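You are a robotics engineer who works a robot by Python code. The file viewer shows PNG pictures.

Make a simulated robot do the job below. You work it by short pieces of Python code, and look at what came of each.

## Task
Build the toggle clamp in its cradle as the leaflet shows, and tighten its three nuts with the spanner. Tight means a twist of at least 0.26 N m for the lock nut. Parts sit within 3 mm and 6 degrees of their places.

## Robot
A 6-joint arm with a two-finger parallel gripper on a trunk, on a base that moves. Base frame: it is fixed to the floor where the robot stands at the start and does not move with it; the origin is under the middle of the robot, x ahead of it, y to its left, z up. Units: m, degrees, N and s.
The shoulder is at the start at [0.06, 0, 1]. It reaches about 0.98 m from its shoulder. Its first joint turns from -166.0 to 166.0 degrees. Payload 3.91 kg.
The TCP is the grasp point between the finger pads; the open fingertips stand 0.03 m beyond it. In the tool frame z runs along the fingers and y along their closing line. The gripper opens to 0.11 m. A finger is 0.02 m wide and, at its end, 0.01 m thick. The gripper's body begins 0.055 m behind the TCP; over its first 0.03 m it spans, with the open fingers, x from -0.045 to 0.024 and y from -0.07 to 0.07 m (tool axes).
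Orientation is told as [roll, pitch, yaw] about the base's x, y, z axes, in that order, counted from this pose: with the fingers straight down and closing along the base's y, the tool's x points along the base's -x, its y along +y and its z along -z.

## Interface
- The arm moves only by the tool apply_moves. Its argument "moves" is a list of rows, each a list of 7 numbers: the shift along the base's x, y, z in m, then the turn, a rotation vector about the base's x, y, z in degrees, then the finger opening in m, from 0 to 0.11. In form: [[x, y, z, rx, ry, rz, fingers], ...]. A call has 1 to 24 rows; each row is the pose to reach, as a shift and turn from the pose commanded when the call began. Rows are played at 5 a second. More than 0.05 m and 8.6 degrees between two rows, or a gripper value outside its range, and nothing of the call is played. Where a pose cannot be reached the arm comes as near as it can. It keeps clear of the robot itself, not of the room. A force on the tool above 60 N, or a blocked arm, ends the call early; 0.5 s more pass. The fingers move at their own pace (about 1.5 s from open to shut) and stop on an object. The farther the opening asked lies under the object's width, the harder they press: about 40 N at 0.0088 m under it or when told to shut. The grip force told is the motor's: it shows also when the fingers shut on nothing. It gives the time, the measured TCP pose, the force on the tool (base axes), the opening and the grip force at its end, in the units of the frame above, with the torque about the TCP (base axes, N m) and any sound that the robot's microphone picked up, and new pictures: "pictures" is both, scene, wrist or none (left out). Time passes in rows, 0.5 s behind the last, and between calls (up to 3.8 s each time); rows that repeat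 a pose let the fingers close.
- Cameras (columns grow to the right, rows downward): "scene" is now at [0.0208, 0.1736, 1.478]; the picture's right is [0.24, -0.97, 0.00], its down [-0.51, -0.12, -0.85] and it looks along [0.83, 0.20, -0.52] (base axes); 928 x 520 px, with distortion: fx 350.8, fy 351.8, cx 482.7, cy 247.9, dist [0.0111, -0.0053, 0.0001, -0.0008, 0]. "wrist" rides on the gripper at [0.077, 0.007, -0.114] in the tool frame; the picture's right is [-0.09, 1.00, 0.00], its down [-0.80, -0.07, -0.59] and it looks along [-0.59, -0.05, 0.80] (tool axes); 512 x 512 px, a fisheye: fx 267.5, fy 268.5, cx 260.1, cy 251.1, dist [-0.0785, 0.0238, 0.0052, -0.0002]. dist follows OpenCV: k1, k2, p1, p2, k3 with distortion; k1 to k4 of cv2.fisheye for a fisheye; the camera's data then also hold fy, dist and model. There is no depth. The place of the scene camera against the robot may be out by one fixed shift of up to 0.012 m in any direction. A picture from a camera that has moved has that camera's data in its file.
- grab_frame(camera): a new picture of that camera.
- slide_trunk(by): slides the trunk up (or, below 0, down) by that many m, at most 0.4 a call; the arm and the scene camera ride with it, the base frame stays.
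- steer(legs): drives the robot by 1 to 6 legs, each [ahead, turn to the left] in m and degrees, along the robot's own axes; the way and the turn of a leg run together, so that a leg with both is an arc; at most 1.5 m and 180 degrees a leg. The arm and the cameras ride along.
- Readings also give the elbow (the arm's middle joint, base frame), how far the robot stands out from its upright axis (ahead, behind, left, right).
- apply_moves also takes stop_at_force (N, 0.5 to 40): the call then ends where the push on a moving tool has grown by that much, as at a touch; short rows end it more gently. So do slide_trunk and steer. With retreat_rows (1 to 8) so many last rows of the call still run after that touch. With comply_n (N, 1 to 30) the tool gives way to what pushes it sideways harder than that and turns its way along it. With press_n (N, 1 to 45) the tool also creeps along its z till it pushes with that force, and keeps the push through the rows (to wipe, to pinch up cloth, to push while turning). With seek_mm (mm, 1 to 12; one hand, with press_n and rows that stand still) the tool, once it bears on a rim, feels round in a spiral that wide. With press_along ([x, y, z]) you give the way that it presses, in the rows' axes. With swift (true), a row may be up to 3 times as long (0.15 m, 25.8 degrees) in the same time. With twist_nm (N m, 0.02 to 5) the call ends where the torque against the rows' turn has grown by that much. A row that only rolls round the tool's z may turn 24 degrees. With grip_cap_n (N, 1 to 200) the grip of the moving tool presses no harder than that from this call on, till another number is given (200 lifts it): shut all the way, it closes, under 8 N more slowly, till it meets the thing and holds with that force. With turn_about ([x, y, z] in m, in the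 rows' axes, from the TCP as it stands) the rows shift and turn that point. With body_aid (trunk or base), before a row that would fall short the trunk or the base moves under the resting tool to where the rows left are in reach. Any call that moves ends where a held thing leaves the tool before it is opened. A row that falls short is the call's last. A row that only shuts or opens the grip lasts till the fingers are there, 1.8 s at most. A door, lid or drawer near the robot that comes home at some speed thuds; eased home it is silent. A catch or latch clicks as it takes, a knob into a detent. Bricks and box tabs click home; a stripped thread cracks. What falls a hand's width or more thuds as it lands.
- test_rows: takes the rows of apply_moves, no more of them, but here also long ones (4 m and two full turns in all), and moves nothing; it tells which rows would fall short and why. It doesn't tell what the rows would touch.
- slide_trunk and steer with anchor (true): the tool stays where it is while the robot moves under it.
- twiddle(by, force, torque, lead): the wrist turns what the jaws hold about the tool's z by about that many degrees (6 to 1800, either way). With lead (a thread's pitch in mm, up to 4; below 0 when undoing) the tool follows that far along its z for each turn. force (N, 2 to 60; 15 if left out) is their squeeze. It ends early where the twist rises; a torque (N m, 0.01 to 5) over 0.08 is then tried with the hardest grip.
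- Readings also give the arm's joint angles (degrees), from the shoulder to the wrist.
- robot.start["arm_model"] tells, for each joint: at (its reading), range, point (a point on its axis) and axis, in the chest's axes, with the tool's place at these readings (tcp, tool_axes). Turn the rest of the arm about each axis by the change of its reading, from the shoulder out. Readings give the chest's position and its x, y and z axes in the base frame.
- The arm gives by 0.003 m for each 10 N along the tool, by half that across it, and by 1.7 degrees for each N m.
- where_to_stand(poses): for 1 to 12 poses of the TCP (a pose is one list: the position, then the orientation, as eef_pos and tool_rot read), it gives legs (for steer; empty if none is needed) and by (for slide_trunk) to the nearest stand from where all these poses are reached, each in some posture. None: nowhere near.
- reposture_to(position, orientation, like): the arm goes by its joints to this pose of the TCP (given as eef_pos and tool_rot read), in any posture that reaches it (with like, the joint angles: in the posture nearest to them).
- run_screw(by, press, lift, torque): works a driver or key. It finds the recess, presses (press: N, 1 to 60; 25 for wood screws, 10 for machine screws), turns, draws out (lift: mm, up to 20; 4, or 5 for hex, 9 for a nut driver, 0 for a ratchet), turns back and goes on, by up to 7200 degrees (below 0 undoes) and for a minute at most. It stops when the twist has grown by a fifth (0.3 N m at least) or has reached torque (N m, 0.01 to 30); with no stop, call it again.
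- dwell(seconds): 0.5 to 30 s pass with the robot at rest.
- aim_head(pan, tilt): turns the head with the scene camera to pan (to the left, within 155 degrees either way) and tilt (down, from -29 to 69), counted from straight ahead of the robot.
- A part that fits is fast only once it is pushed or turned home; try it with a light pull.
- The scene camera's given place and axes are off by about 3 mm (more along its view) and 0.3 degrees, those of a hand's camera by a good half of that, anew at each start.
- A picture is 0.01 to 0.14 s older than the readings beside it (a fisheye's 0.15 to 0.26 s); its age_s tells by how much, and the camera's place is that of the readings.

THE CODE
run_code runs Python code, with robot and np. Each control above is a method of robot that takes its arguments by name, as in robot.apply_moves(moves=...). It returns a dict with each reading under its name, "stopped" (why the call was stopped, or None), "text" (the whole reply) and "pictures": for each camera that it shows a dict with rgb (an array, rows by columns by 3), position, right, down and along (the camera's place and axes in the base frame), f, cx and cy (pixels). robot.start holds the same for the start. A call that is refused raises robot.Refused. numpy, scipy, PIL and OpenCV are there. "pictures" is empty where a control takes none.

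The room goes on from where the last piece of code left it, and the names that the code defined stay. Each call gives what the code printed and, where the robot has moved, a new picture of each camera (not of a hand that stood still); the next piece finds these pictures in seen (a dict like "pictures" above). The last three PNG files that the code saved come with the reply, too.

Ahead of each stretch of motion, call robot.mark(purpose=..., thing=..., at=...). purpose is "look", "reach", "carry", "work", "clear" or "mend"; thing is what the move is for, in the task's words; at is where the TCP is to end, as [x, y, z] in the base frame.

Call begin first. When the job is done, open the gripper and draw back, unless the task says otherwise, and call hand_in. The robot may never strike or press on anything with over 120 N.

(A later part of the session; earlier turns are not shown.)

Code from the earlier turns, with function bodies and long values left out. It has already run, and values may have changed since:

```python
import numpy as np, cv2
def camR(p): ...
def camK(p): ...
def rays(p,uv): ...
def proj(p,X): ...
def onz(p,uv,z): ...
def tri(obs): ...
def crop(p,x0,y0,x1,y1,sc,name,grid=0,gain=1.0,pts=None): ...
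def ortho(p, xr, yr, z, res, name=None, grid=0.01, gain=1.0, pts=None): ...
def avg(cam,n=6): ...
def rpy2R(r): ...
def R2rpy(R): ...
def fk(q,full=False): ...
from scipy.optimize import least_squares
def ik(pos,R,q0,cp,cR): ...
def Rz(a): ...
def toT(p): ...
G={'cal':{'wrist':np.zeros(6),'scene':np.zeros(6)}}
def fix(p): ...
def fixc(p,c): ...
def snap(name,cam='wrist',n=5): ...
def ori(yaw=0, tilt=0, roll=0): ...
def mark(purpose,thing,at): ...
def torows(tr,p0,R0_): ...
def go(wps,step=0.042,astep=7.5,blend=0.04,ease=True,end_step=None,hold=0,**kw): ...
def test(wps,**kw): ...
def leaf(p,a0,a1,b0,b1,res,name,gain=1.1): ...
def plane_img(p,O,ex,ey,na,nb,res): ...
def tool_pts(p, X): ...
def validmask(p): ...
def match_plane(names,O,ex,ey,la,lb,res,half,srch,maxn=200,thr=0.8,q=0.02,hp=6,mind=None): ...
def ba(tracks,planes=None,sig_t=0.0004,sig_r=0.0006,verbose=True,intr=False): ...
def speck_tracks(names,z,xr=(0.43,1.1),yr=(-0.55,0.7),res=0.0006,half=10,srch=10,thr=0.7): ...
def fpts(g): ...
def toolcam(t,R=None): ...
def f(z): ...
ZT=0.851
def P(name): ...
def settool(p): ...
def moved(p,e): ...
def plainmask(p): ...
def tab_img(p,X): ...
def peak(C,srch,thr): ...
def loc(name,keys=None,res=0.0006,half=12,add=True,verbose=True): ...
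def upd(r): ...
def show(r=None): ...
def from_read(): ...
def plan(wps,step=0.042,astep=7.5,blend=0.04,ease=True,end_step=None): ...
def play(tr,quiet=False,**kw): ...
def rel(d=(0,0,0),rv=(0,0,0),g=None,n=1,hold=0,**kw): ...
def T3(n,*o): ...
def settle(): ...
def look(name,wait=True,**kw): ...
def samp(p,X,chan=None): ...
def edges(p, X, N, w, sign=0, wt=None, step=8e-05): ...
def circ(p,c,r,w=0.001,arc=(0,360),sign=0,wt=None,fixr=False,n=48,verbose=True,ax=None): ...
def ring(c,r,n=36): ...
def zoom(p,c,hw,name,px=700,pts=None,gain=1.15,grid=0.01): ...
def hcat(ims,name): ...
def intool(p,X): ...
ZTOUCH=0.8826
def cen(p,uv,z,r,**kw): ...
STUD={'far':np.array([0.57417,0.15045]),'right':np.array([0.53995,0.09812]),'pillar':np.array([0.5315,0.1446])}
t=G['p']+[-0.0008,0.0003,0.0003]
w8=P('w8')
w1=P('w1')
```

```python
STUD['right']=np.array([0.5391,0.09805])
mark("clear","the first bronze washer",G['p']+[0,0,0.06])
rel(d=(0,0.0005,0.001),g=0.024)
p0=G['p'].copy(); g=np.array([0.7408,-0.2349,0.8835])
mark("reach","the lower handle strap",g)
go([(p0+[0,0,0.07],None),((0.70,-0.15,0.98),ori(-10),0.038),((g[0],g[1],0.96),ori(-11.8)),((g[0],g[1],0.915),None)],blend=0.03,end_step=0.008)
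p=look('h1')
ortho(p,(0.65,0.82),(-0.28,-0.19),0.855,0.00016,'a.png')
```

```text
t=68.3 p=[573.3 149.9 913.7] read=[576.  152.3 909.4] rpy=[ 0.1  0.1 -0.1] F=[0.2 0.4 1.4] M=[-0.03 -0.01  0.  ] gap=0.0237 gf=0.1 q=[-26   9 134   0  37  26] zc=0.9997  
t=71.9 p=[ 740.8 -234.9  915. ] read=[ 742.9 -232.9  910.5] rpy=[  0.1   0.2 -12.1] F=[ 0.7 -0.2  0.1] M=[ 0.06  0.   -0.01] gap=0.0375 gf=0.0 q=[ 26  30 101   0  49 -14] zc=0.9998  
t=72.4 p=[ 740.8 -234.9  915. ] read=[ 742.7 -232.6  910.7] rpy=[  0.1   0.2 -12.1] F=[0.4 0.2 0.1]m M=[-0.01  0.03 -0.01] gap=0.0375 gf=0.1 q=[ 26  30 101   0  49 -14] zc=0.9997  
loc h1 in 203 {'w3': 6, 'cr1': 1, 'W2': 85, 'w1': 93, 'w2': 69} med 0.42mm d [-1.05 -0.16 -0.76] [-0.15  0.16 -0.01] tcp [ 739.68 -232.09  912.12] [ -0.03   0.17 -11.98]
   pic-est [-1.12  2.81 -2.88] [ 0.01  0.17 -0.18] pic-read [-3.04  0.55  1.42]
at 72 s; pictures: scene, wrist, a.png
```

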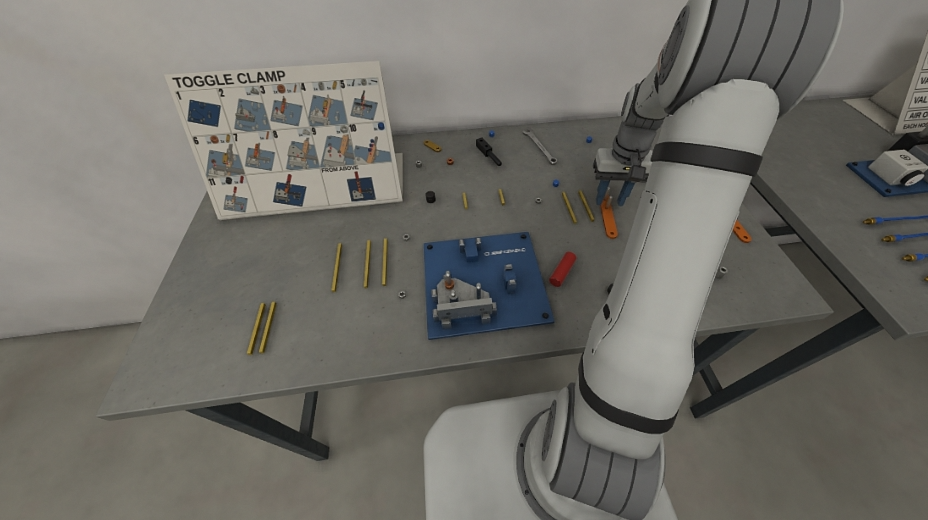

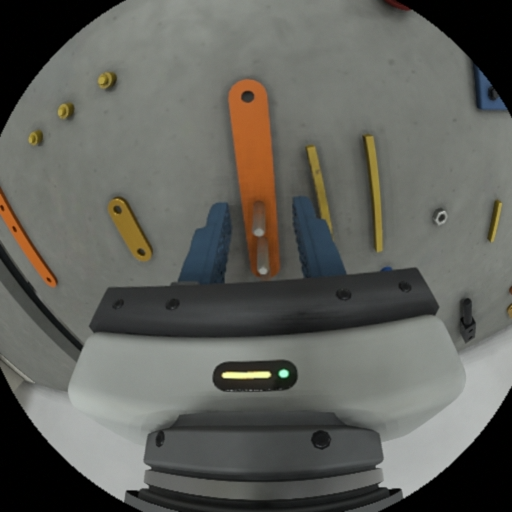

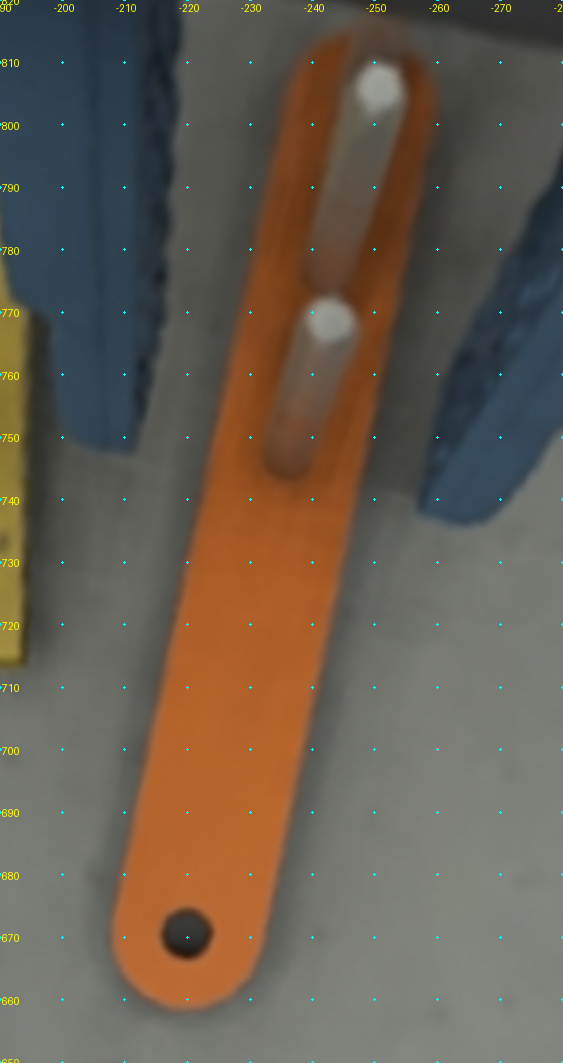

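```python
lib8=r'''
def bar(p,c,yaw,s0,s1,wd,w=0.001,wt=None,sign=0,n=24,verbose=True,sides=(1,-1)):
    # fit the two long edges of a bar; c is a point on its axis (with z of the top face)
    c=np.array(c,float)
    for it in range(3):
        d=np.array([np.cos(np.radians(yaw)),np.sin(np.radians(yaw)),0]); m=np.array([-d[1],d[0],0]); s=np.linspace(s0,s1,n); A=[];B=[]
        for sd in sides:
            o,g=edges(p,c+s[:,None]*d+sd*wd/2*m,np.tile(sd*m,(n,1)),w if it<2 else 0.0007,sign,wt); ok=g>0.3*np.median(g)
            A.append(np.c_[np.ones(n),s,np.full(n,sd*0.5*(len(sides)>1))][ok]); B.append(sd*o[ok])
        A=np.vstack(A); B=np.concatenate(B)*1e3
        z=least_squares(lambda z:A@z-B,np.zeros(3),loss='cauchy',f_scale=0.1,x_scale=[1,20,1]); c=c+m*z.x[0]*1e-3; yaw+=np.degrees(z.x[1]*1e-3); wd+=z.x[2]*1e-3
    if verbose: print('bar',np.round(c*1e3,2),'yaw %.2f w %.2f n %d res %.2f'%(yaw,wd*1e3,len(B),np.median(np.abs(z.fun))))
    return c,yaw,wd
def dirv(yaw): return np.array([np.cos(np.radians(yaw)),np.sin(np.radians(yaw)),0])
def touch(xy,R,zt,pre=0.0025,over=0.002,f=2.0,g=None):
    go([([xy[0],xy[1],zt+pre],R,g)],step=0.02,end_step=0.004,quiet=True)
    return rel(d=(0,0,-pre-over),n=int(round((pre+over)/0.0012)),stop_at_force=f)
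ORG=(1,0,-1)
'''
open('lib8.py','w').write(lib8); exec(lib8)
p=P('h1')
h,_=circ(p,(0.6706,-0.220,0.855),0.0042,sign=1)
c,yaw,wd=bar(p,h,-11.8,0.0,0.065,0.024,wt=ORG,sign=-1)
for n in ('w1','w2'): circ(P(n),(0.6706,-0.220,0.855),0.0042,sign=1); bar(P(n),h,-11.8,0.0,0.065,0.024,wt=ORG,sign=-1)
T3('pin1',(P('w1'),proj(P('w1'),(0.778,-0.2335,0.857))),(p,proj(p,(0.7687,-0.2428,0.855))))
T3('pin2',(P('w1'),proj(P('w1'),(0.8145,-0.241,0.857))),(p,proj(p,(0.806,-0.2508,0.855))))
g=c+0.072*dirv(yaw)
touch(g,ori(yaw),ZTOUCH-0.0003)
p=look('h2',add=False)
```

```text
circ [ 670.68 -219.84  855.  ] d 8.08 n 48 res 0.05
bar [ 670.67 -219.88  855.  ] yaw -11.87 w 24.06 n 48 res 0.02
circ [ 671.03 -219.86  855.  ] d 8.20 n 48 res 0.04
bar [ 670.66 -219.91  855.  ] yaw -11.79 w 24.26 n 48 res 0.01
circ [ 671.15 -219.87  855.  ] d 8.23 n 48 res 0.02
bar [ 670.66 -219.91  855.  ] yaw -11.79 w 24.33 n 48 res 0.01
pin1 [ 746.7 -235.8  891.6] [[-0.1, -0.2], [-0.1, 0.2]]
pin2 [ 775.5 -241.9  892.3] [[-0.1, -0.1], [-0.1, 0.2]]
t=75.3 p=[ 741.  -234.3  880.3] read=[ 744.  -234.8  878.9] rpy=[  0.    0.2 -12.1] F=[-0.9  0.2  0.5] M=[ 0.02  0.04 -0.06] gap=0.0375 gf=0.0 q=[ 26  33 102   0  46 -14] zc=0.9997 STOP:stopped in row 4: the force on the tool changed by as much as was asked; the commanded pose now lies on the row's line, as far along as the tool got ["stopped in row 4: the force on the tool changed by as much as was asked; the commanded pose now lies on the row's line, as far along as the tool got"]
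t=75.8 p=[ 741.  -234.3  880.3] read=[ 744.1 -234.8  878.9] rpy=[  0.    0.2 -12.1] F=[-0.7  0.2  0.8]m M=[-0.03  0.05 -0.02] gap=0.0375 gf=0.0 q=[ 26  33 102   0  46 -14] zc=0.9997  
loc h2 in 537 {'h1': 455, 'W2': 78, 'w1': 91, 'w2': 8} med 0.29mm d [-2.27 -0.38 -0.45] [-0.06  0.17  0.02] tcp [ 741.17 -235.61  882.62] [ -0.04   0.19 -12.01]
   pic-est [ 0.18 -1.34  2.29] [ 0.1  -0.   -0.03] pic-read [-2.96 -0.76  3.72]
at 76 s; pictures: scene, wrist
```

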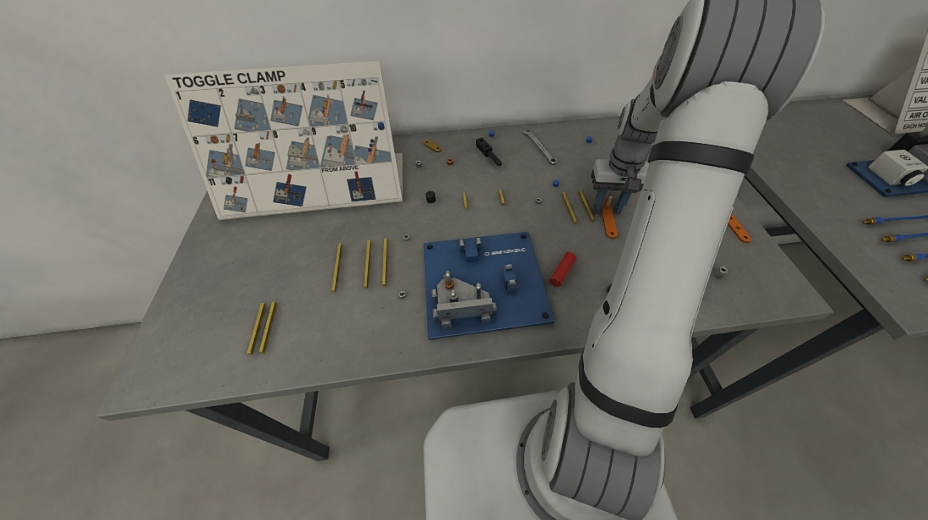

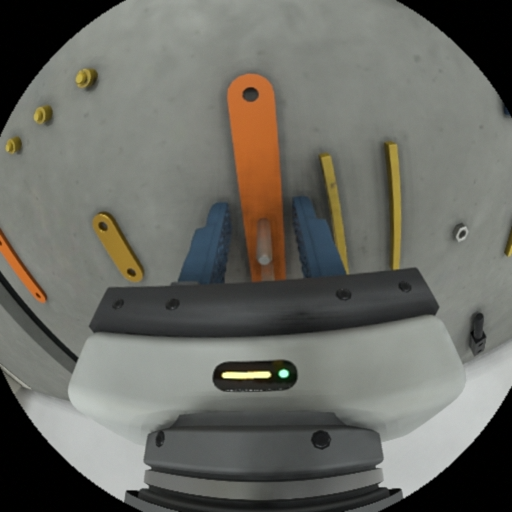

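```python
rel(d=(0,0.0005,0.0001),g=0.0,hold=2)
t=np.r_[STUD['right'],0.963]+0.072*dirv(-0.3)
mark("carry","the lower handle strap",[t[0],t[1],0.912])
p0=G['p'].copy()
go([(p0+[0,0,0.085],None),(t+[0,0,0.02],ori(-0.3)),(t,None)],blend=0.035,end_step=0.006)
p=look('h3')
crop(p,170,50,370,290,5,'a.png',grid=10,gain=1.2)
```

```text
t=77.0 p=[ 741.2 -235.1  882.7] read=[ 743.5 -234.3  880.2] rpy=[  0.   -0.1 -11.9] F=[-0.4  0.1  0.9]m M=[-0.03 -0.15  0.05] gap=0.0234 gf=39.7 q=[ 26  32 102   0  45 -14] zc=0.9997  
t=80.4 p=[611.1  97.7 963. ] read=[613.5  98.1 960.7] rpy=[ 0.1 -0.2 -0.3] F=[-0.1  0.4 -2.3] M=[ 0.04  0.04 -0.01] gap=0.0233 gf=40.2 q=[-16   5 129   0  46  16] zc=0.9997  
t=80.9 p=[611.1  97.7 963. ] read=[613.8  98.  961. ] rpy=[ 0.1 -0.2 -0.3] F=[ 0.2  0.2 -1.8]m M=[-0.01  0.    0.01] gap=0.0233 gf=39.7 q=[-16   5 129   0  46  16] zc=0.9997  
loc h3 in 589 {'cr1': 283, 'w3': 300, 'W2': 38, 'h1': 19, 'b4': 25} med 0.37mm d [-0.63 -0.94 -1.01] [ 0.07 -0.03 -0.11] tcp [611.15  95.49 963.07] [ 0.24 -0.3  -0.36]
   pic-est [ 0.05 -2.19  0.07] [ 0.24 -0.3  -0.06] pic-read [-2.67 -2.48  2.07]
at 81 s; pictures: scene, wrist, a.png
```

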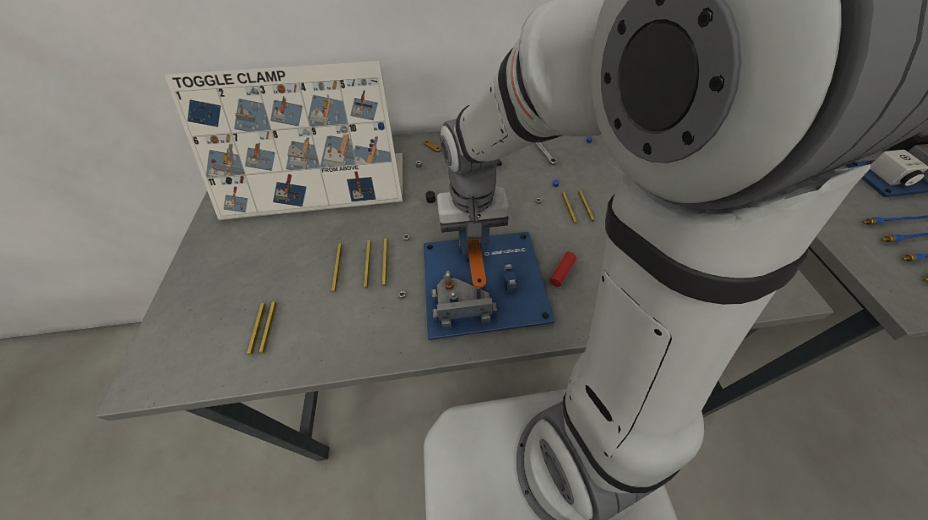

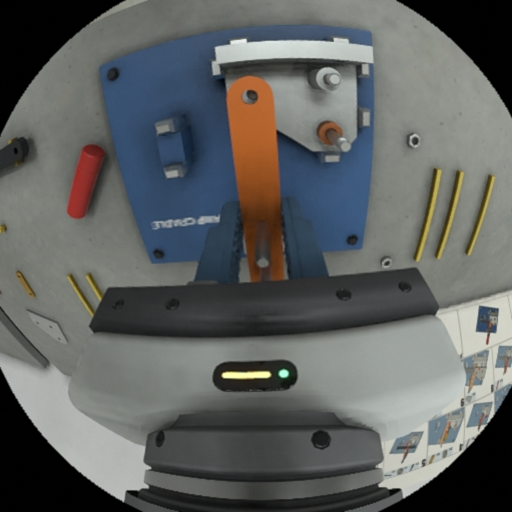

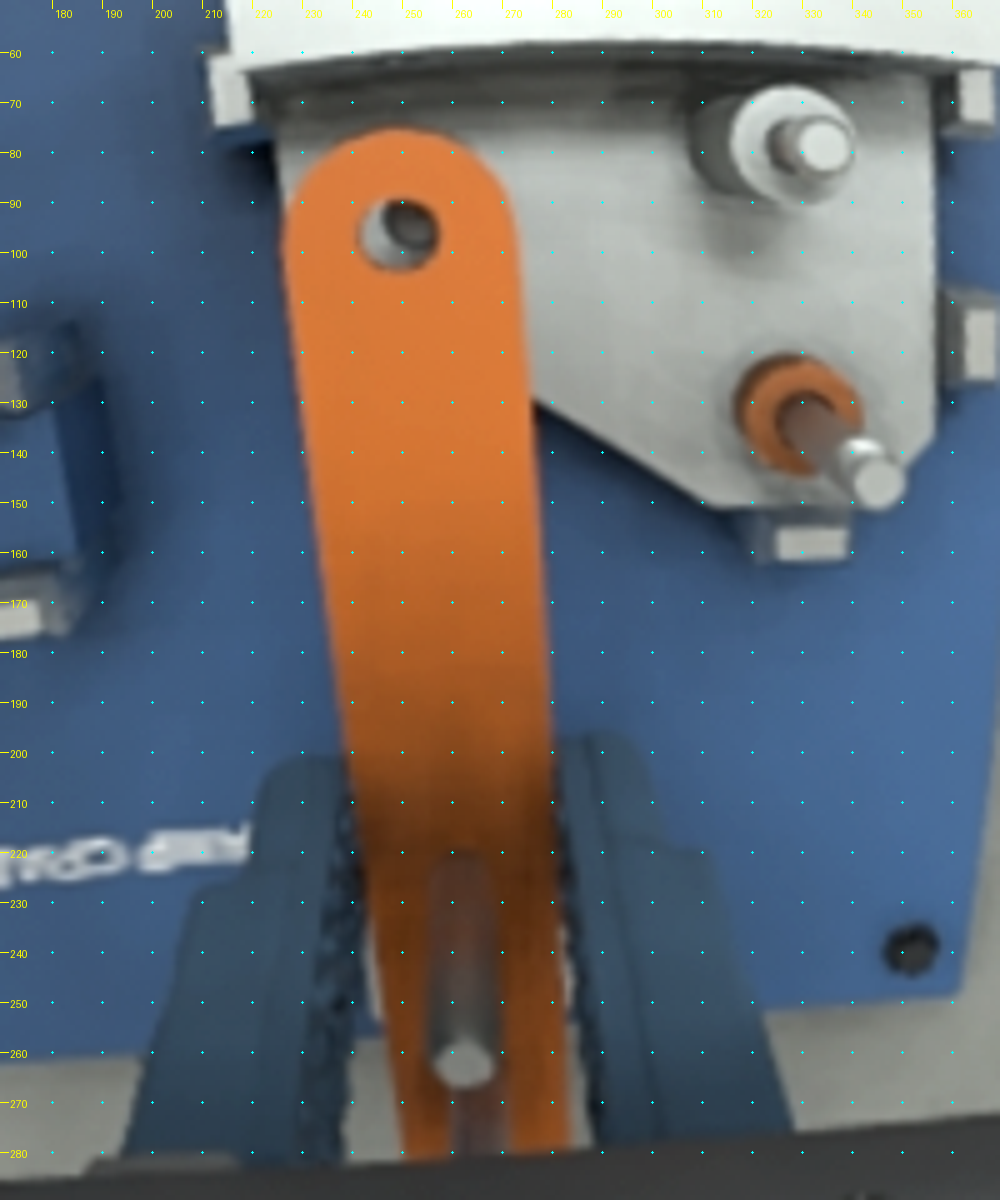

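```python
p=P('h3'); zt=G['p'][2]-0.0317+0.004
h,rr=circ(p,onz(p,(249.5,96.3),zt),0.0041,wt=ORG,sign=1)
c,yaw,wd=bar(p,h,-0.3,0.0,0.02,0.024,wt=ORG,sign=-1); c,yaw,wd=bar(p,h,-0.3,0.035,0.055,0.024,wt=ORG,sign=-1); c,yaw,wd=bar(p,h,-0.3,0.0,0.055,0.024,wt=ORG,sign=-1)
p2=P('h2'); h2,_=circ(p2,(0.6706,-0.220,0.855),0.0041,wt=ORG,sign=1); bar(p2,h2,-11.8,0.0,0.02,0.024,wt=ORG,sign=-1); bar(p2,h2,-11.8,0.035,0.055,0.024,wt=ORG,sign=-1)
print(intool(p,h)*1e3,intool(p2,h2)*1e3)
cf,_=circ(p,np.r_[STUD['far'],0.9256],0.0031,w=0.0007,arc=(-50,150))
cp_,_=circ(p,np.r_[STUD['pillar'],0.9256],0.0031,w=0.0007)
T3('pin1',(p,(262.3,262.5)),(p2,(264,255))) if False else None
hcat([zoom(p,np.r_[STUD['right'],0.9256],0.008,None,pts=ring(np.r_[STUD['right'],0.9256],0.0032),grid=0.002),zoom(p,np.r_[STUD['far'],0.9256],0.008,None,pts=ring(cf,0.0031),grid=0.002)],'a.png')
```

```text
circ [540.43  96.28 935.37] d 8.08 n 48 res 0.04
bar [540.43  96.23 935.37] yaw -0.39 w 24.07 n 48 res 0.02
bar [540.43  96.29 935.37] yaw -0.53 w 24.07 n 48 res 0.03
bar [540.43  96.25 935.37] yaw -0.46 w 24.08 n 48 res 0.03
circ [ 670.61 -219.84  855.  ] d 8.02 n 48 res 0.03
bar [ 670.6  -219.89  855.  ] yaw -11.81 w 24.08 n 48 res 0.02
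bar [ 670.6  -219.93  855.  ] yaw -11.79 w 24.11 n 48 res 0.03
[70.8638  0.2367 27.33  ] [72.2073  0.7585 27.8522]
circ [573.06 149.31 925.6 ] d 7.12 n 42 res 0.05
circ [531.63 143.87 925.6 ] d 5.78 n 48 res 0.03
at 81 s; pictures: a.png
```

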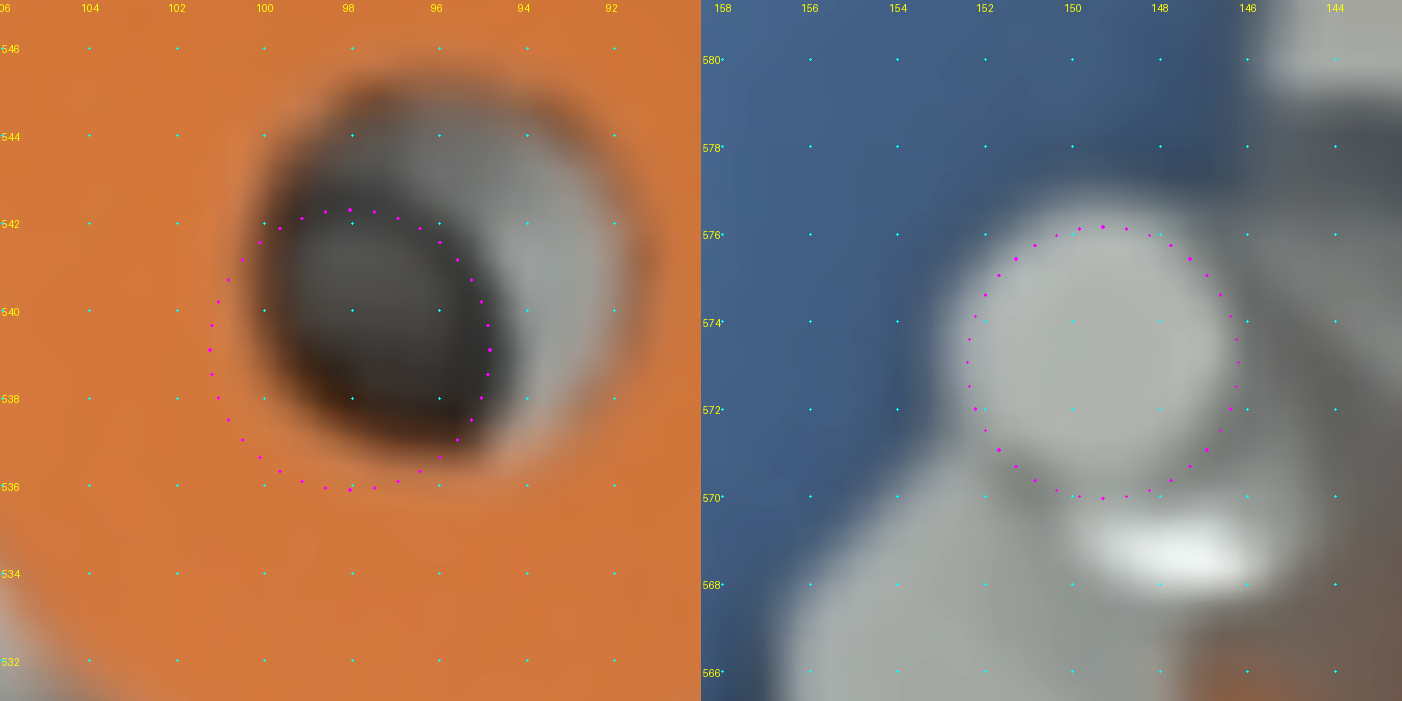

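```python
HT=intool(p,h)  # hole centre (top face) in tool
def tcp_for(ptool,target,R): return np.array(target,float)-R@ptool
R=ori(-0.25)
t=tcp_for(HT,np.r_[0.5392,0.09805,0.9320],R)
go([(t,R),(t-[0,0,0.005],None)],step=0.003,ease=False,blend=0.001)
p=look('h4',add=False)
h=tool_pts(p,HT); print(h*1e3)
circ(p,h,0.0041,wt=ORG,sign=1)
cs,_=circ(p,np.r_[STUD['right'],0.9256],0.0029,w=0.0006)
circ(p,np.r_[STUD['pillar'],0.9256],0.0031,w=0.0007)
zoom(p,h,0.008,'a.png',pts=ring(h,0.0041),grid=0.002)
```

```text
t=82.0 p=[610.1  97.5 954.3] read=[613.5 100.4 951.9] rpy=[-0.5  0.   0.2] F=[-0.3 -0.2 -2.3] M=[ 0.   -0.02  0.02] gap=0.0233 gf=40.2 q=[-16   6 129   0  44  16] zc=0.9997  
t=82.5 p=[610.1  97.5 954.3] read=[613.3 100.2 952. ] rpy=[-0.5 -0.1  0.2] F=[ 0.   0.4 -2.3]m M=[-0.02  0.03  0.01] gap=0.0233 gf=39.7 q=[-16   6 129  -1  44  16] zc=0.9997  
loc h4 in 750 {'cr1': 284, 'h3': 433, 'w3': 73, 'b4': 13, 'W2': 8} med 0.32mm d [-0.6  -0.9  -0.55] [ 0.08  0.04 -0.14] tcp [610.03  98.39 954.03] [-0.26 -0.25  0.13]
   pic-est [-0.03  0.88 -0.3 ] [-0.26 -0.25  0.38] pic-read [-3.23 -1.85  2.03]
[539.2882  98.3356 926.3934]
circ [539.36  98.36 926.39] d 7.89 n 48 res 0.04
circ [539.07  98.12 925.6 ] d 5.99 n 48 res 0.03
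circ [531.59 143.9  925.6 ] d 5.80 n 48 res 0.04
at 83 s; pictures: scene, wrist, a.png
```

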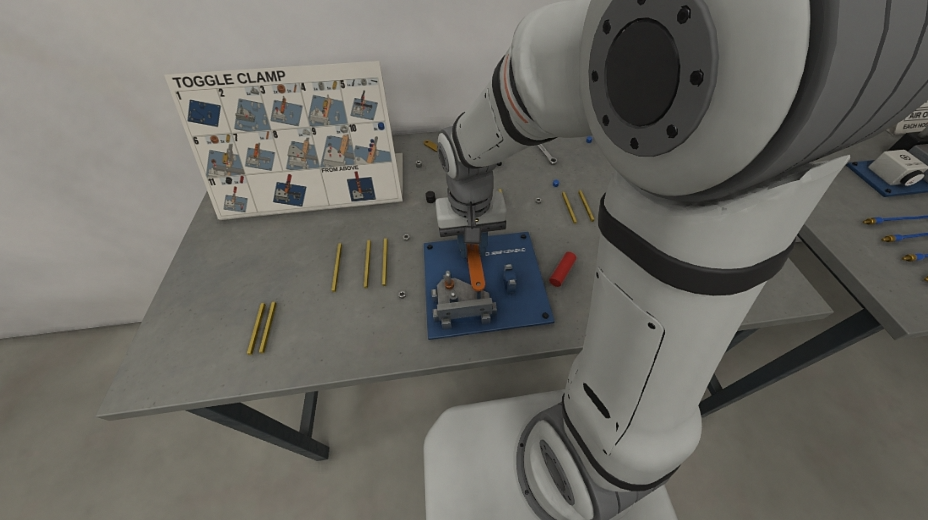

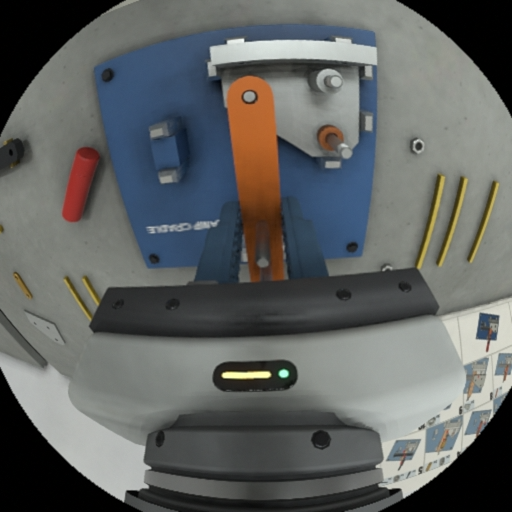

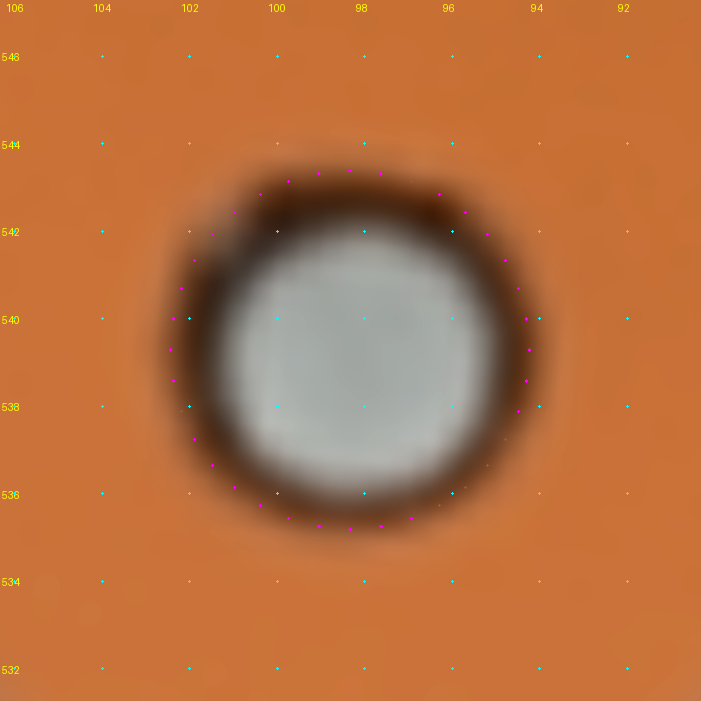

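```python
t=G['p']+[-0.00025,-0.00025,0]
go([([t[0],t[1],t[2]-0.002],None),([t[0],t[1],0.9095],None)],step=0.004,blend=0.0005,ease=False,stop_at_force=7)
p=look('h5',add=False)
print('strap bottom',G['p'][2]-0.0317, tool_pts(p,HT)*1e3)
```

```text
t=85.8 p=[609.1  98.1 911. ] read=[612.3  99.9 909. ] rpy=[-0.4 -0.5  0. ] F=[ 0.3  0.1 -2.3] M=[0.02 0.04 0.01] gap=0.0233 gf=40.0 q=[-16  11 132  -1  37  17] zc=0.9997 STOP:stopped in row 12: the force on the tool changed by as much as was asked; the commanded pose now lies on the row's line, as far along as the tool got ["stopped in row 12: the force on the tool changed by as much as was asked; the commanded pose now lies on the row's line, as far along as the tool got"]
t=86.3 p=[609.1  98.1 911. ] read=[612.7  99.9 909.2] rpy=[-0.2 -0.4  0.1] F=[-0.8 -0.3 -0.4]m M=[ 0.   -0.19  0.01] gap=0.0233 gf=39.6 q=[-16  11 132  -1  37  17] zc=0.9998  
loc h5 in 424 {'h3': 244, 'w3': 61, 'cr1': 174, 'b4': 9, 'W2': 2} med 0.40mm d [-0.01 -1.99 -0.6 ] [-0.    0.01 -0.12] tcp [609.87  98.23 911.79] [-0.26 -0.4   0.05]
   pic-est [0.78 0.18 0.75] [-0.1   0.25  0.11] pic-read [-2.87 -1.64  2.59]
strap bottom 0.8800865138517834 [539.1979  98.2861 883.9587]
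at 86 s; pictures: scene, wrist
```

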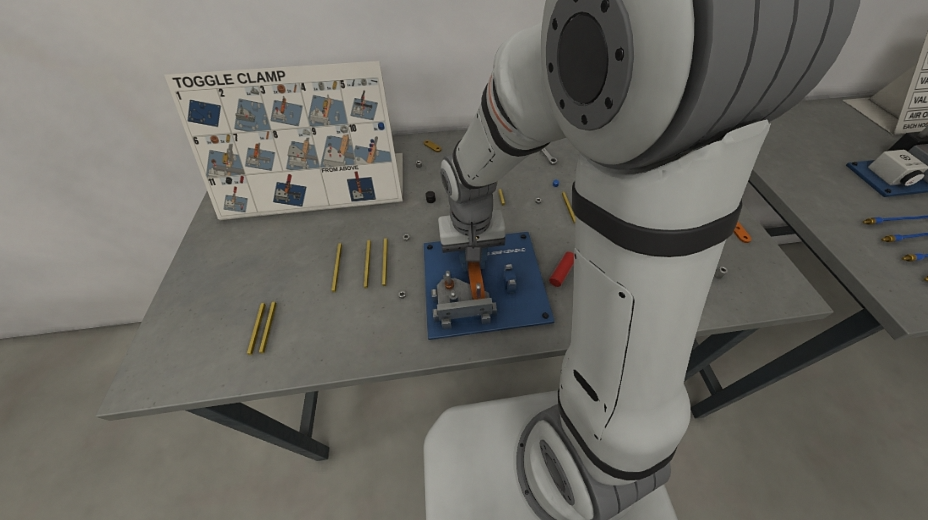

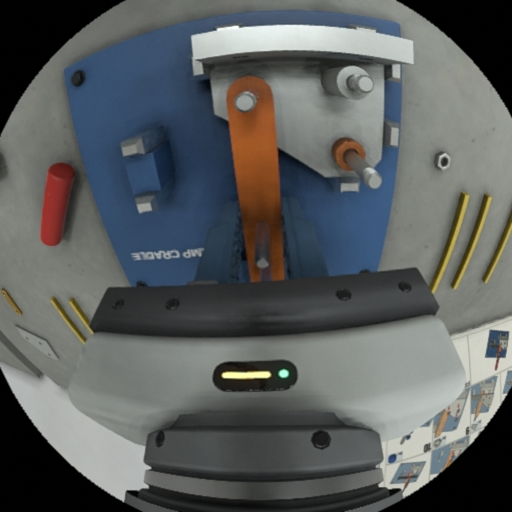

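```python
STUD['right']=np.array([0.5391,0.0981])
sp=T3('spacer',(P('W2'),(127.3,132.7)),(P('S0'),(732,374)))
print(onz(P('W2'),(127.3,132.7),0.875))
sp=onz(P('W2'),(127.3,132.7),0.875)
mark("clear","the lower handle strap",G['p']+[0,0,0.06])
rel(g=0.032)
p0=G['p'].copy()
mark("reach","the tall spacer",[sp[0],sp[1],0.886])
go([(p0+[0,0,0.072],None),((0.56,-0.2,0.985),ori(0)),((sp[0],sp[1],0.97),None),((sp[0],sp[1],0.925),None)],blend=0.03,end_step=0.008)
p=look('t1')
hcat([zoom(p,(sp[0],sp[1],0.875),0.03,None),zoom(P('w1'),(sp[0],sp[1],0.875),0.03,None)],'a.png')
ortho(p,(0.47,0.58),(-0.37,-0.14),0.874,0.00017,'b.png',gain=1.5)
```

```text
spacer [ 535.1 -392.2  873. ] [[-0.4, -0.0], [-0.4, -0.0]]
[ 0.5352 -0.3905  0.875 ]
t=87.2 p=[609.9  98.2 911.8] read=[613.2 100.4 909.5] rpy=[-0.4  0.1  0.1] F=[-0.5  0.1  0.6]m M=[0.   0.   0.01] gap=0.0322 gf=0.1 q=[-16  11 132   0  37  16] zc=0.9997  
t=91.3 p=[ 535.2 -390.5  925. ] read=[ 538.  -387.1  923.4] rpy=[0.1 0.5 0.1] F=[ 0.4 -0.5  0. ] M=[-0.01 -0.02  0.01] gap=0.0322 gf=0.1 q=[ 54  22 112  -1  46 -54] zc=0.9998  
t=91.8 p=[ 535.2 -390.5  925. ] read=[ 538.5 -387.5  920.5] rpy=[0.1 0.5 0.1] F=[ 0.2  0.1 -0. ]m M=[-0.03 -0.01  0.01] gap=0.0322 gf=0.1 q=[ 54  22 112  -1  46 -54] zc=0.9997  
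loc t1 in 368 {'W2': 297, 'w2': 41, 'w1': 44, 'h1': 10, 'cr1': 41} med 0.45mm d [-0.11  0.54 -0.94] [-0.05  0.06 -0.16] tcp [ 537.48 -387.04  924.4 ] [-0.02  0.59  0.18]
   pic-est [ 2.27  3.47 -0.6 ] [-0.02  0.59  0.18] pic-read [-1.02  0.43  3.9 ]
at 92 s; pictures: scene, wrist, a.png, b.png
```

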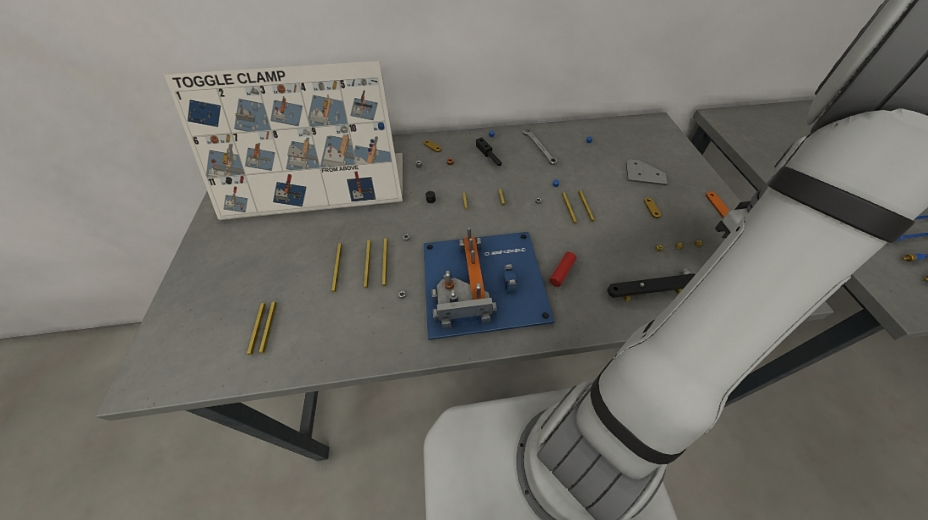

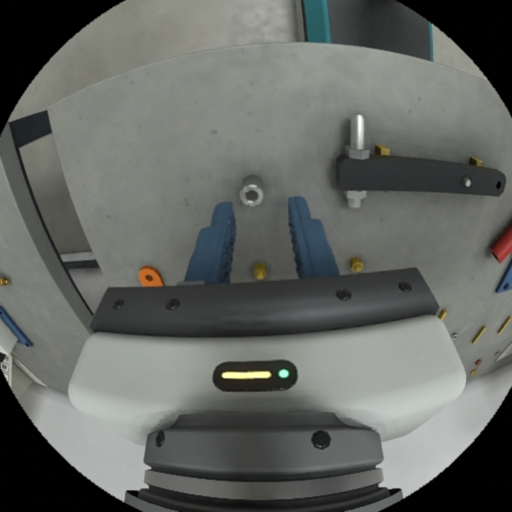

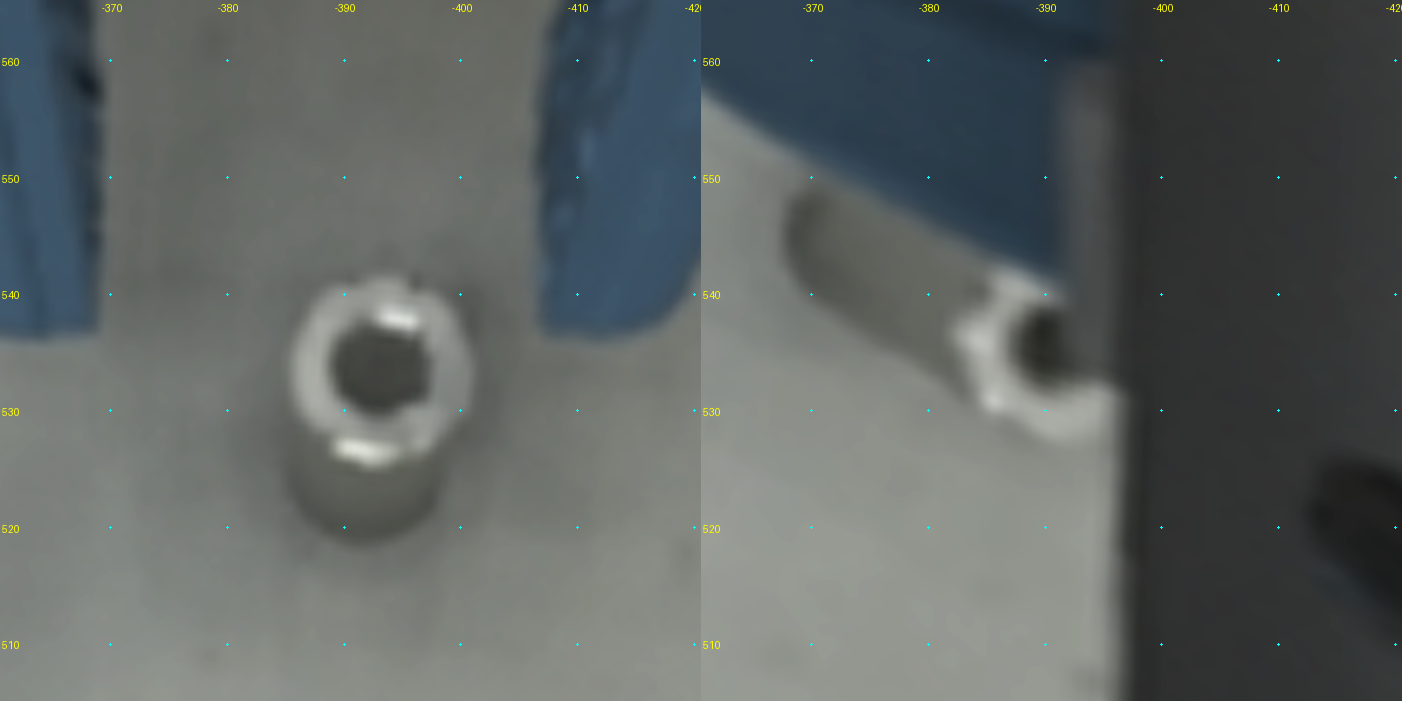

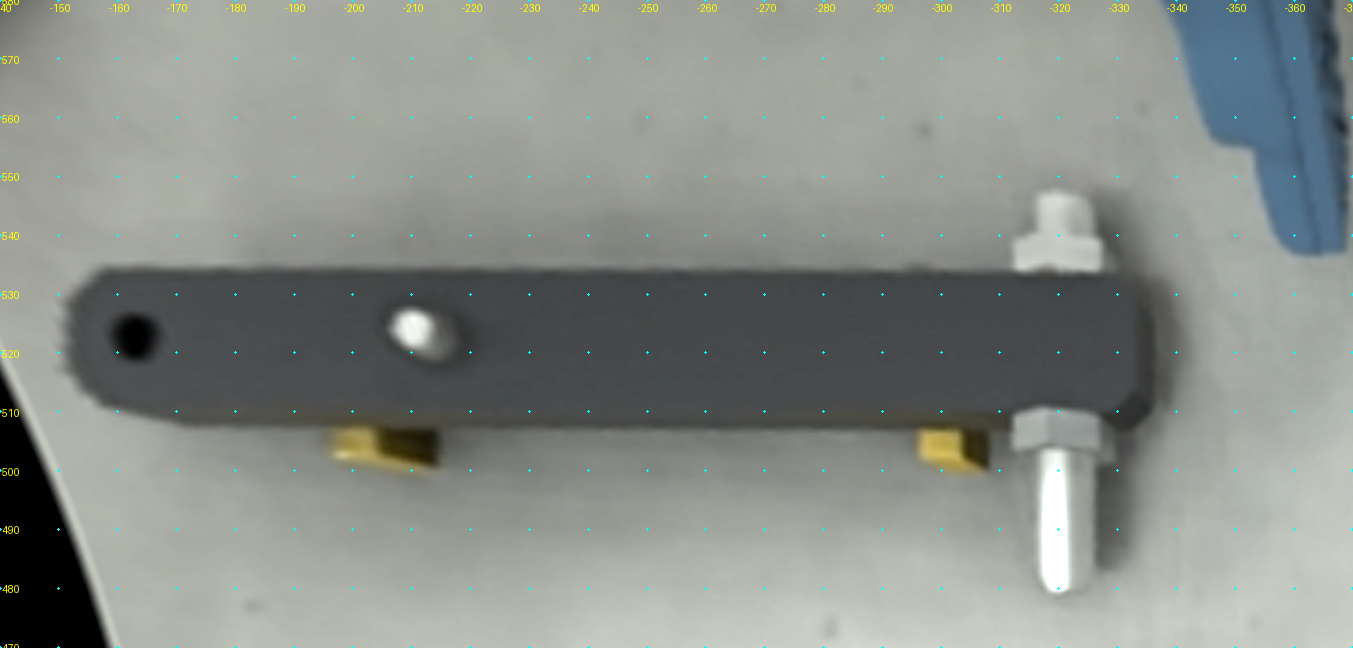

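```python
p=P('t1')
for z in (0.872,0.873,0.875):
    c,_=circ(p,onz(p,(251.7,195.3),z),0.008,arc=(-100,100),w=0.0008)
cb,_=circ(p,(0.536,-0.3935,ZT),0.008,arc=(110,250),w=0.0015,sign=1,fixr=True)
u1=cen(p,(251.7,195.3),0.873,0.0043,sign=1); u2=cen(P('W2'),(127.3,132.7),0.873,0.004,sign=1,w=0.002)
T3('sp',(p,u1),(P('W2'),u2))
h5=P('h5')
for z in (0.888,0.890): circ(h5,np.r_[STUD['far'],z],0.009,arc=(-130,-20),wt=ORG,sign=-1,w=0.0012); circ(h5,np.r_[STUD['far'],z],0.009,arc=(100,180),wt=ORG,sign=-1,w=0.0012)
hcat([zoom(h5,np.r_[STUD['far'],0.890],0.016,None,pts=np.r_[ring(np.r_[STUD['far'],0.890],0.009),ring(np.r_[STUD['far'],0.890],0.004)]),zoom(P('w2'),(0.6072,-0.3257,0.861),0.016,None,gain=1.6)],'a.png')
```

```text
circ [ 535.1  -393.42  872.  ] d 15.42 n 48 res 0.09
circ [ 534.66 -393.35  873.  ] d 15.32 n 48 res 0.09
circ [ 533.77 -393.2   875.  ] d 15.14 n 48 res 0.09
circ [ 534.89 -393.35  851.  ] d 16.00 n 48 res 0.06
circ [ 534.7  -393.11  873.  ] d 8.57 n 44 res 0.11
circ [ 534.4  -392.69  873.  ] d 7.01 n 48 res 0.04
sp [ 534.6 -393.   872.8] [[0.2, -0.3], [-0.1, 0.1]]
circ [573.4  150.39 888.  ] d 18.26 n 48 res 0.04
circ [573.83 149.72 888.  ] d 18.73 n 48 res 0.02
circ [572.79 149.72 890.  ] d 18.00 n 48 res 0.04
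circ [573.21 149.07 890.  ] d 18.44 n 48 res 0.02
at 92 s; pictures: a.png
```

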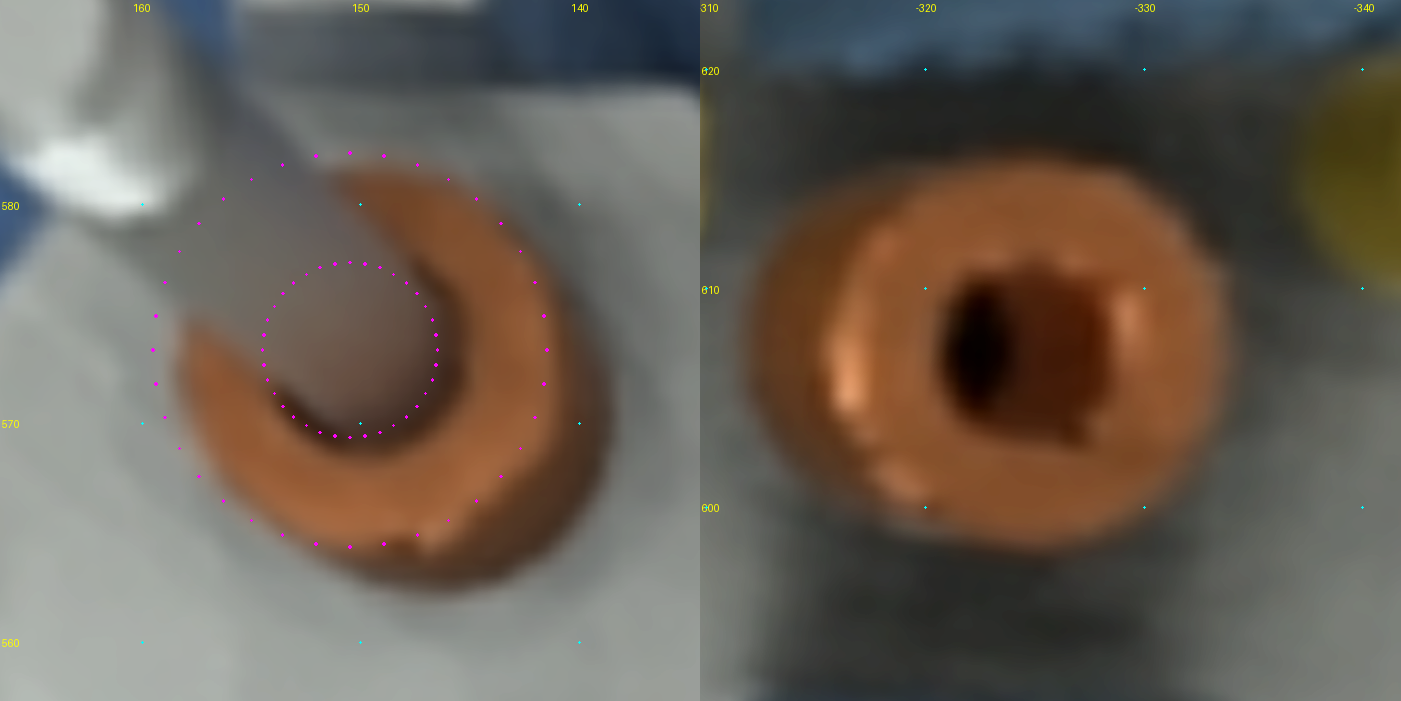

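```python
g=np.array([0.5348,-0.3933,0.8855])
go([(g+[0,0,0.02],ori(0)),(g,None)],step=0.02,blend=0.008,end_step=0.004)
rel(g=0.0,hold=2)
p=look('t2',wait=False,add=False)
c,_=circ(p,onz(p,(260.5,226),0.873),0.0043,sign=1,w=0.0015); c,_=circ(p,c,0.0043,sign=1)
cb,_=circ(p,(0.5348,-0.3933,ZT),0.008,arc=(130,230),w=0.0012,fixr=True)
print(intool(p,c)*1e3,intool(p,cb)*1e3)
crop(p,230,180,295,250,12,'a.png',grid=10,gain=1.4)
```

```text
t=93.1 p=[ 534.8 -393.3  885.5] read=[ 536.4 -395.   883.3] rpy=[-0.2 -0.  -0.3] F=[0.5 0.7 0. ] M=[-0.02  0.01  0.01] gap=0.0322 gf=0.0 q=[ 55  26 113   0  41 -55] zc=0.9997  
t=94.3 p=[ 534.8 -393.3  885.5] read=[ 534.8 -396.1  883.4] rpy=[-0.2 -0.  -0.3] F=[ 0.1  0.1 -0.2]m M=[-0.03  0.03  0.05] gap=0.0141 gf=40.4 q=[ 55  26 113   0  41 -55] zc=0.9997  
loc t2 in 499 {'t1': 287, 'W2': 258, 'w1': 4, 'w2': 2} med 0.28mm d [ 0.62  0.49 -0.76] [-0.07  0.09 -0.1 ] tcp [ 533.59 -394.96  886.18] [-0.07 -0.09 -0.27]
   pic-est [-1.21 -1.66  0.68] [-0.07 -0.09 -0.27] pic-read [-1.21  1.1   2.78]
circ [ 534.48 -395.02  873.  ] d 8.18 n 38 res 0.13
circ [ 534.49 -394.92  873.  ] d 8.25 n 36 res 0.13
circ [ 534.84 -394.72  851.  ] d 16.00 n 45 res 0.10
[-0.8786  0.052  13.1782] [-1.1974  0.2818 35.1785]
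at 94 s; pictures: scene, wrist, a.png
```

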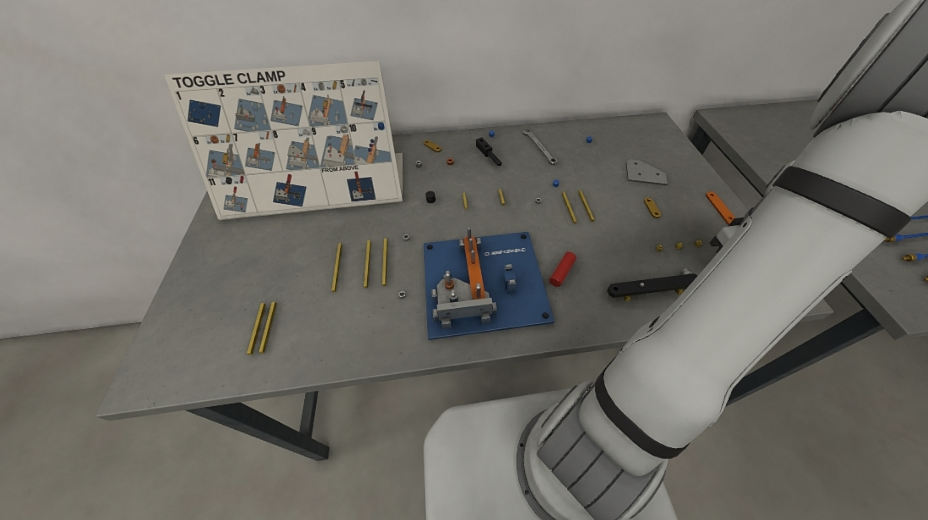

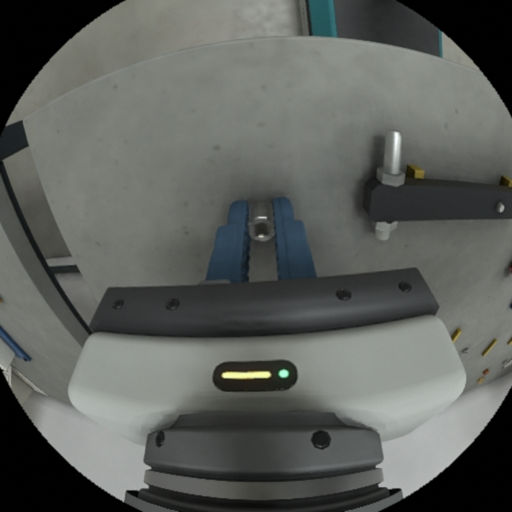

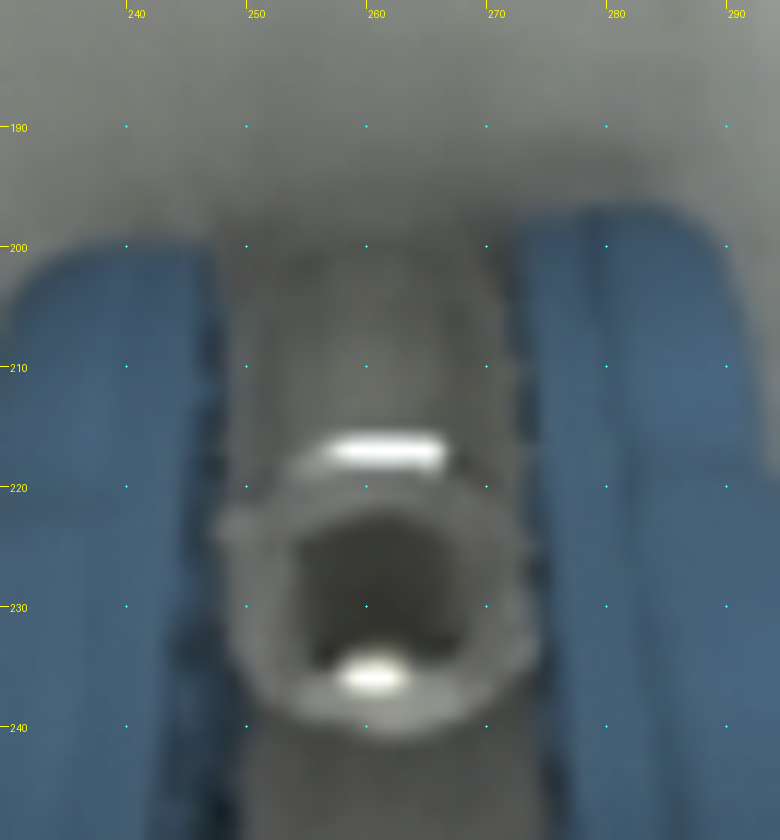

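```python
HT=np.array([-0.0011,0.00005,0.0352])
t=tcp_for(HT,np.r_[STUD['right'],0.934],ori(0))
mark("carry","the tall spacer",[t[0],t[1],0.920])
p0=G['p'].copy()
go([(p0+[0,0,0.09],None),((0.56,-0.15,0.99),ori(0)),(t+[0,0,0.02],None),(t,None)],blend=0.03,end_step=0.006)
p=look('t3')
def studbase(p,xy,z,r=0.004,**kw):
    a=np.degrees(np.arctan2(*(p['position'][:2]-xy[:2])[::-1])); return circ(p,np.r_[xy[:2],z],r,arc=(a-80,a+80),fixr=True,**kw)[0]
studbase(p,STUD['right'],0.885,wt=ORG,sign=1,r=0.0041); studbase(p,STUD['right'],0.884,wt=ORG,sign=1,r=0.0041)
circ(p,np.r_[STUD['pillar'],0.9256],0.0031,w=0.0007)
print(tool_pts(p,HT)*1e3)
crop(p,200,140,330,290,8,'a.png',grid=10,gain=1.3)
```

```text
t=98.6 p=[538.   98.1 969.2] read=[537.6  99.3 964.7] rpy=[-0.1 -0.1  0.1] F=[ 0.2 -0.6 -1.3] M=[0.01 0.03 0.02] gap=0.0141 gf=39.4 q=[-20  -5 139   0  46  19] zc=0.9997  
t=99.1 p=[538.   98.1 969.2] read=[537.7  99.2 964.6] rpy=[-0.1 -0.1  0.1] F=[ 0.  -0.2 -0.2]m M=[-0.01 -0.02 -0.01] gap=0.0141 gf=39.8 q=[-20  -5 139   0  46  19] zc=0.9997  
loc t3 in 603 {'w3': 363, 'b4': 40, 'cr1': 206, 'h3': 63, 'W2': 20} med 0.37mm d [-0.29 -2.08 -0.75] [ 0.01  0.08 -0.16] tcp [536.82  95.75 967.54] [ 0.15 -0.15  0.12]
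   pic-est [-1.18 -2.3  -1.66] [ 0.15 -0.15  0.12] pic-read [-0.87 -3.48  2.94]
circ [539.01  97.98 885.  ] d 8.20 n 39 res 0.03
circ [539.31  97.95 884.  ] d 8.20 n 35 res 0.02
circ [531.84 144.16 925.6 ] d 5.95 n 44 res 0.05
[538.0183  95.8955 932.3483]
at 99 s; pictures: scene, wrist, a.png
```

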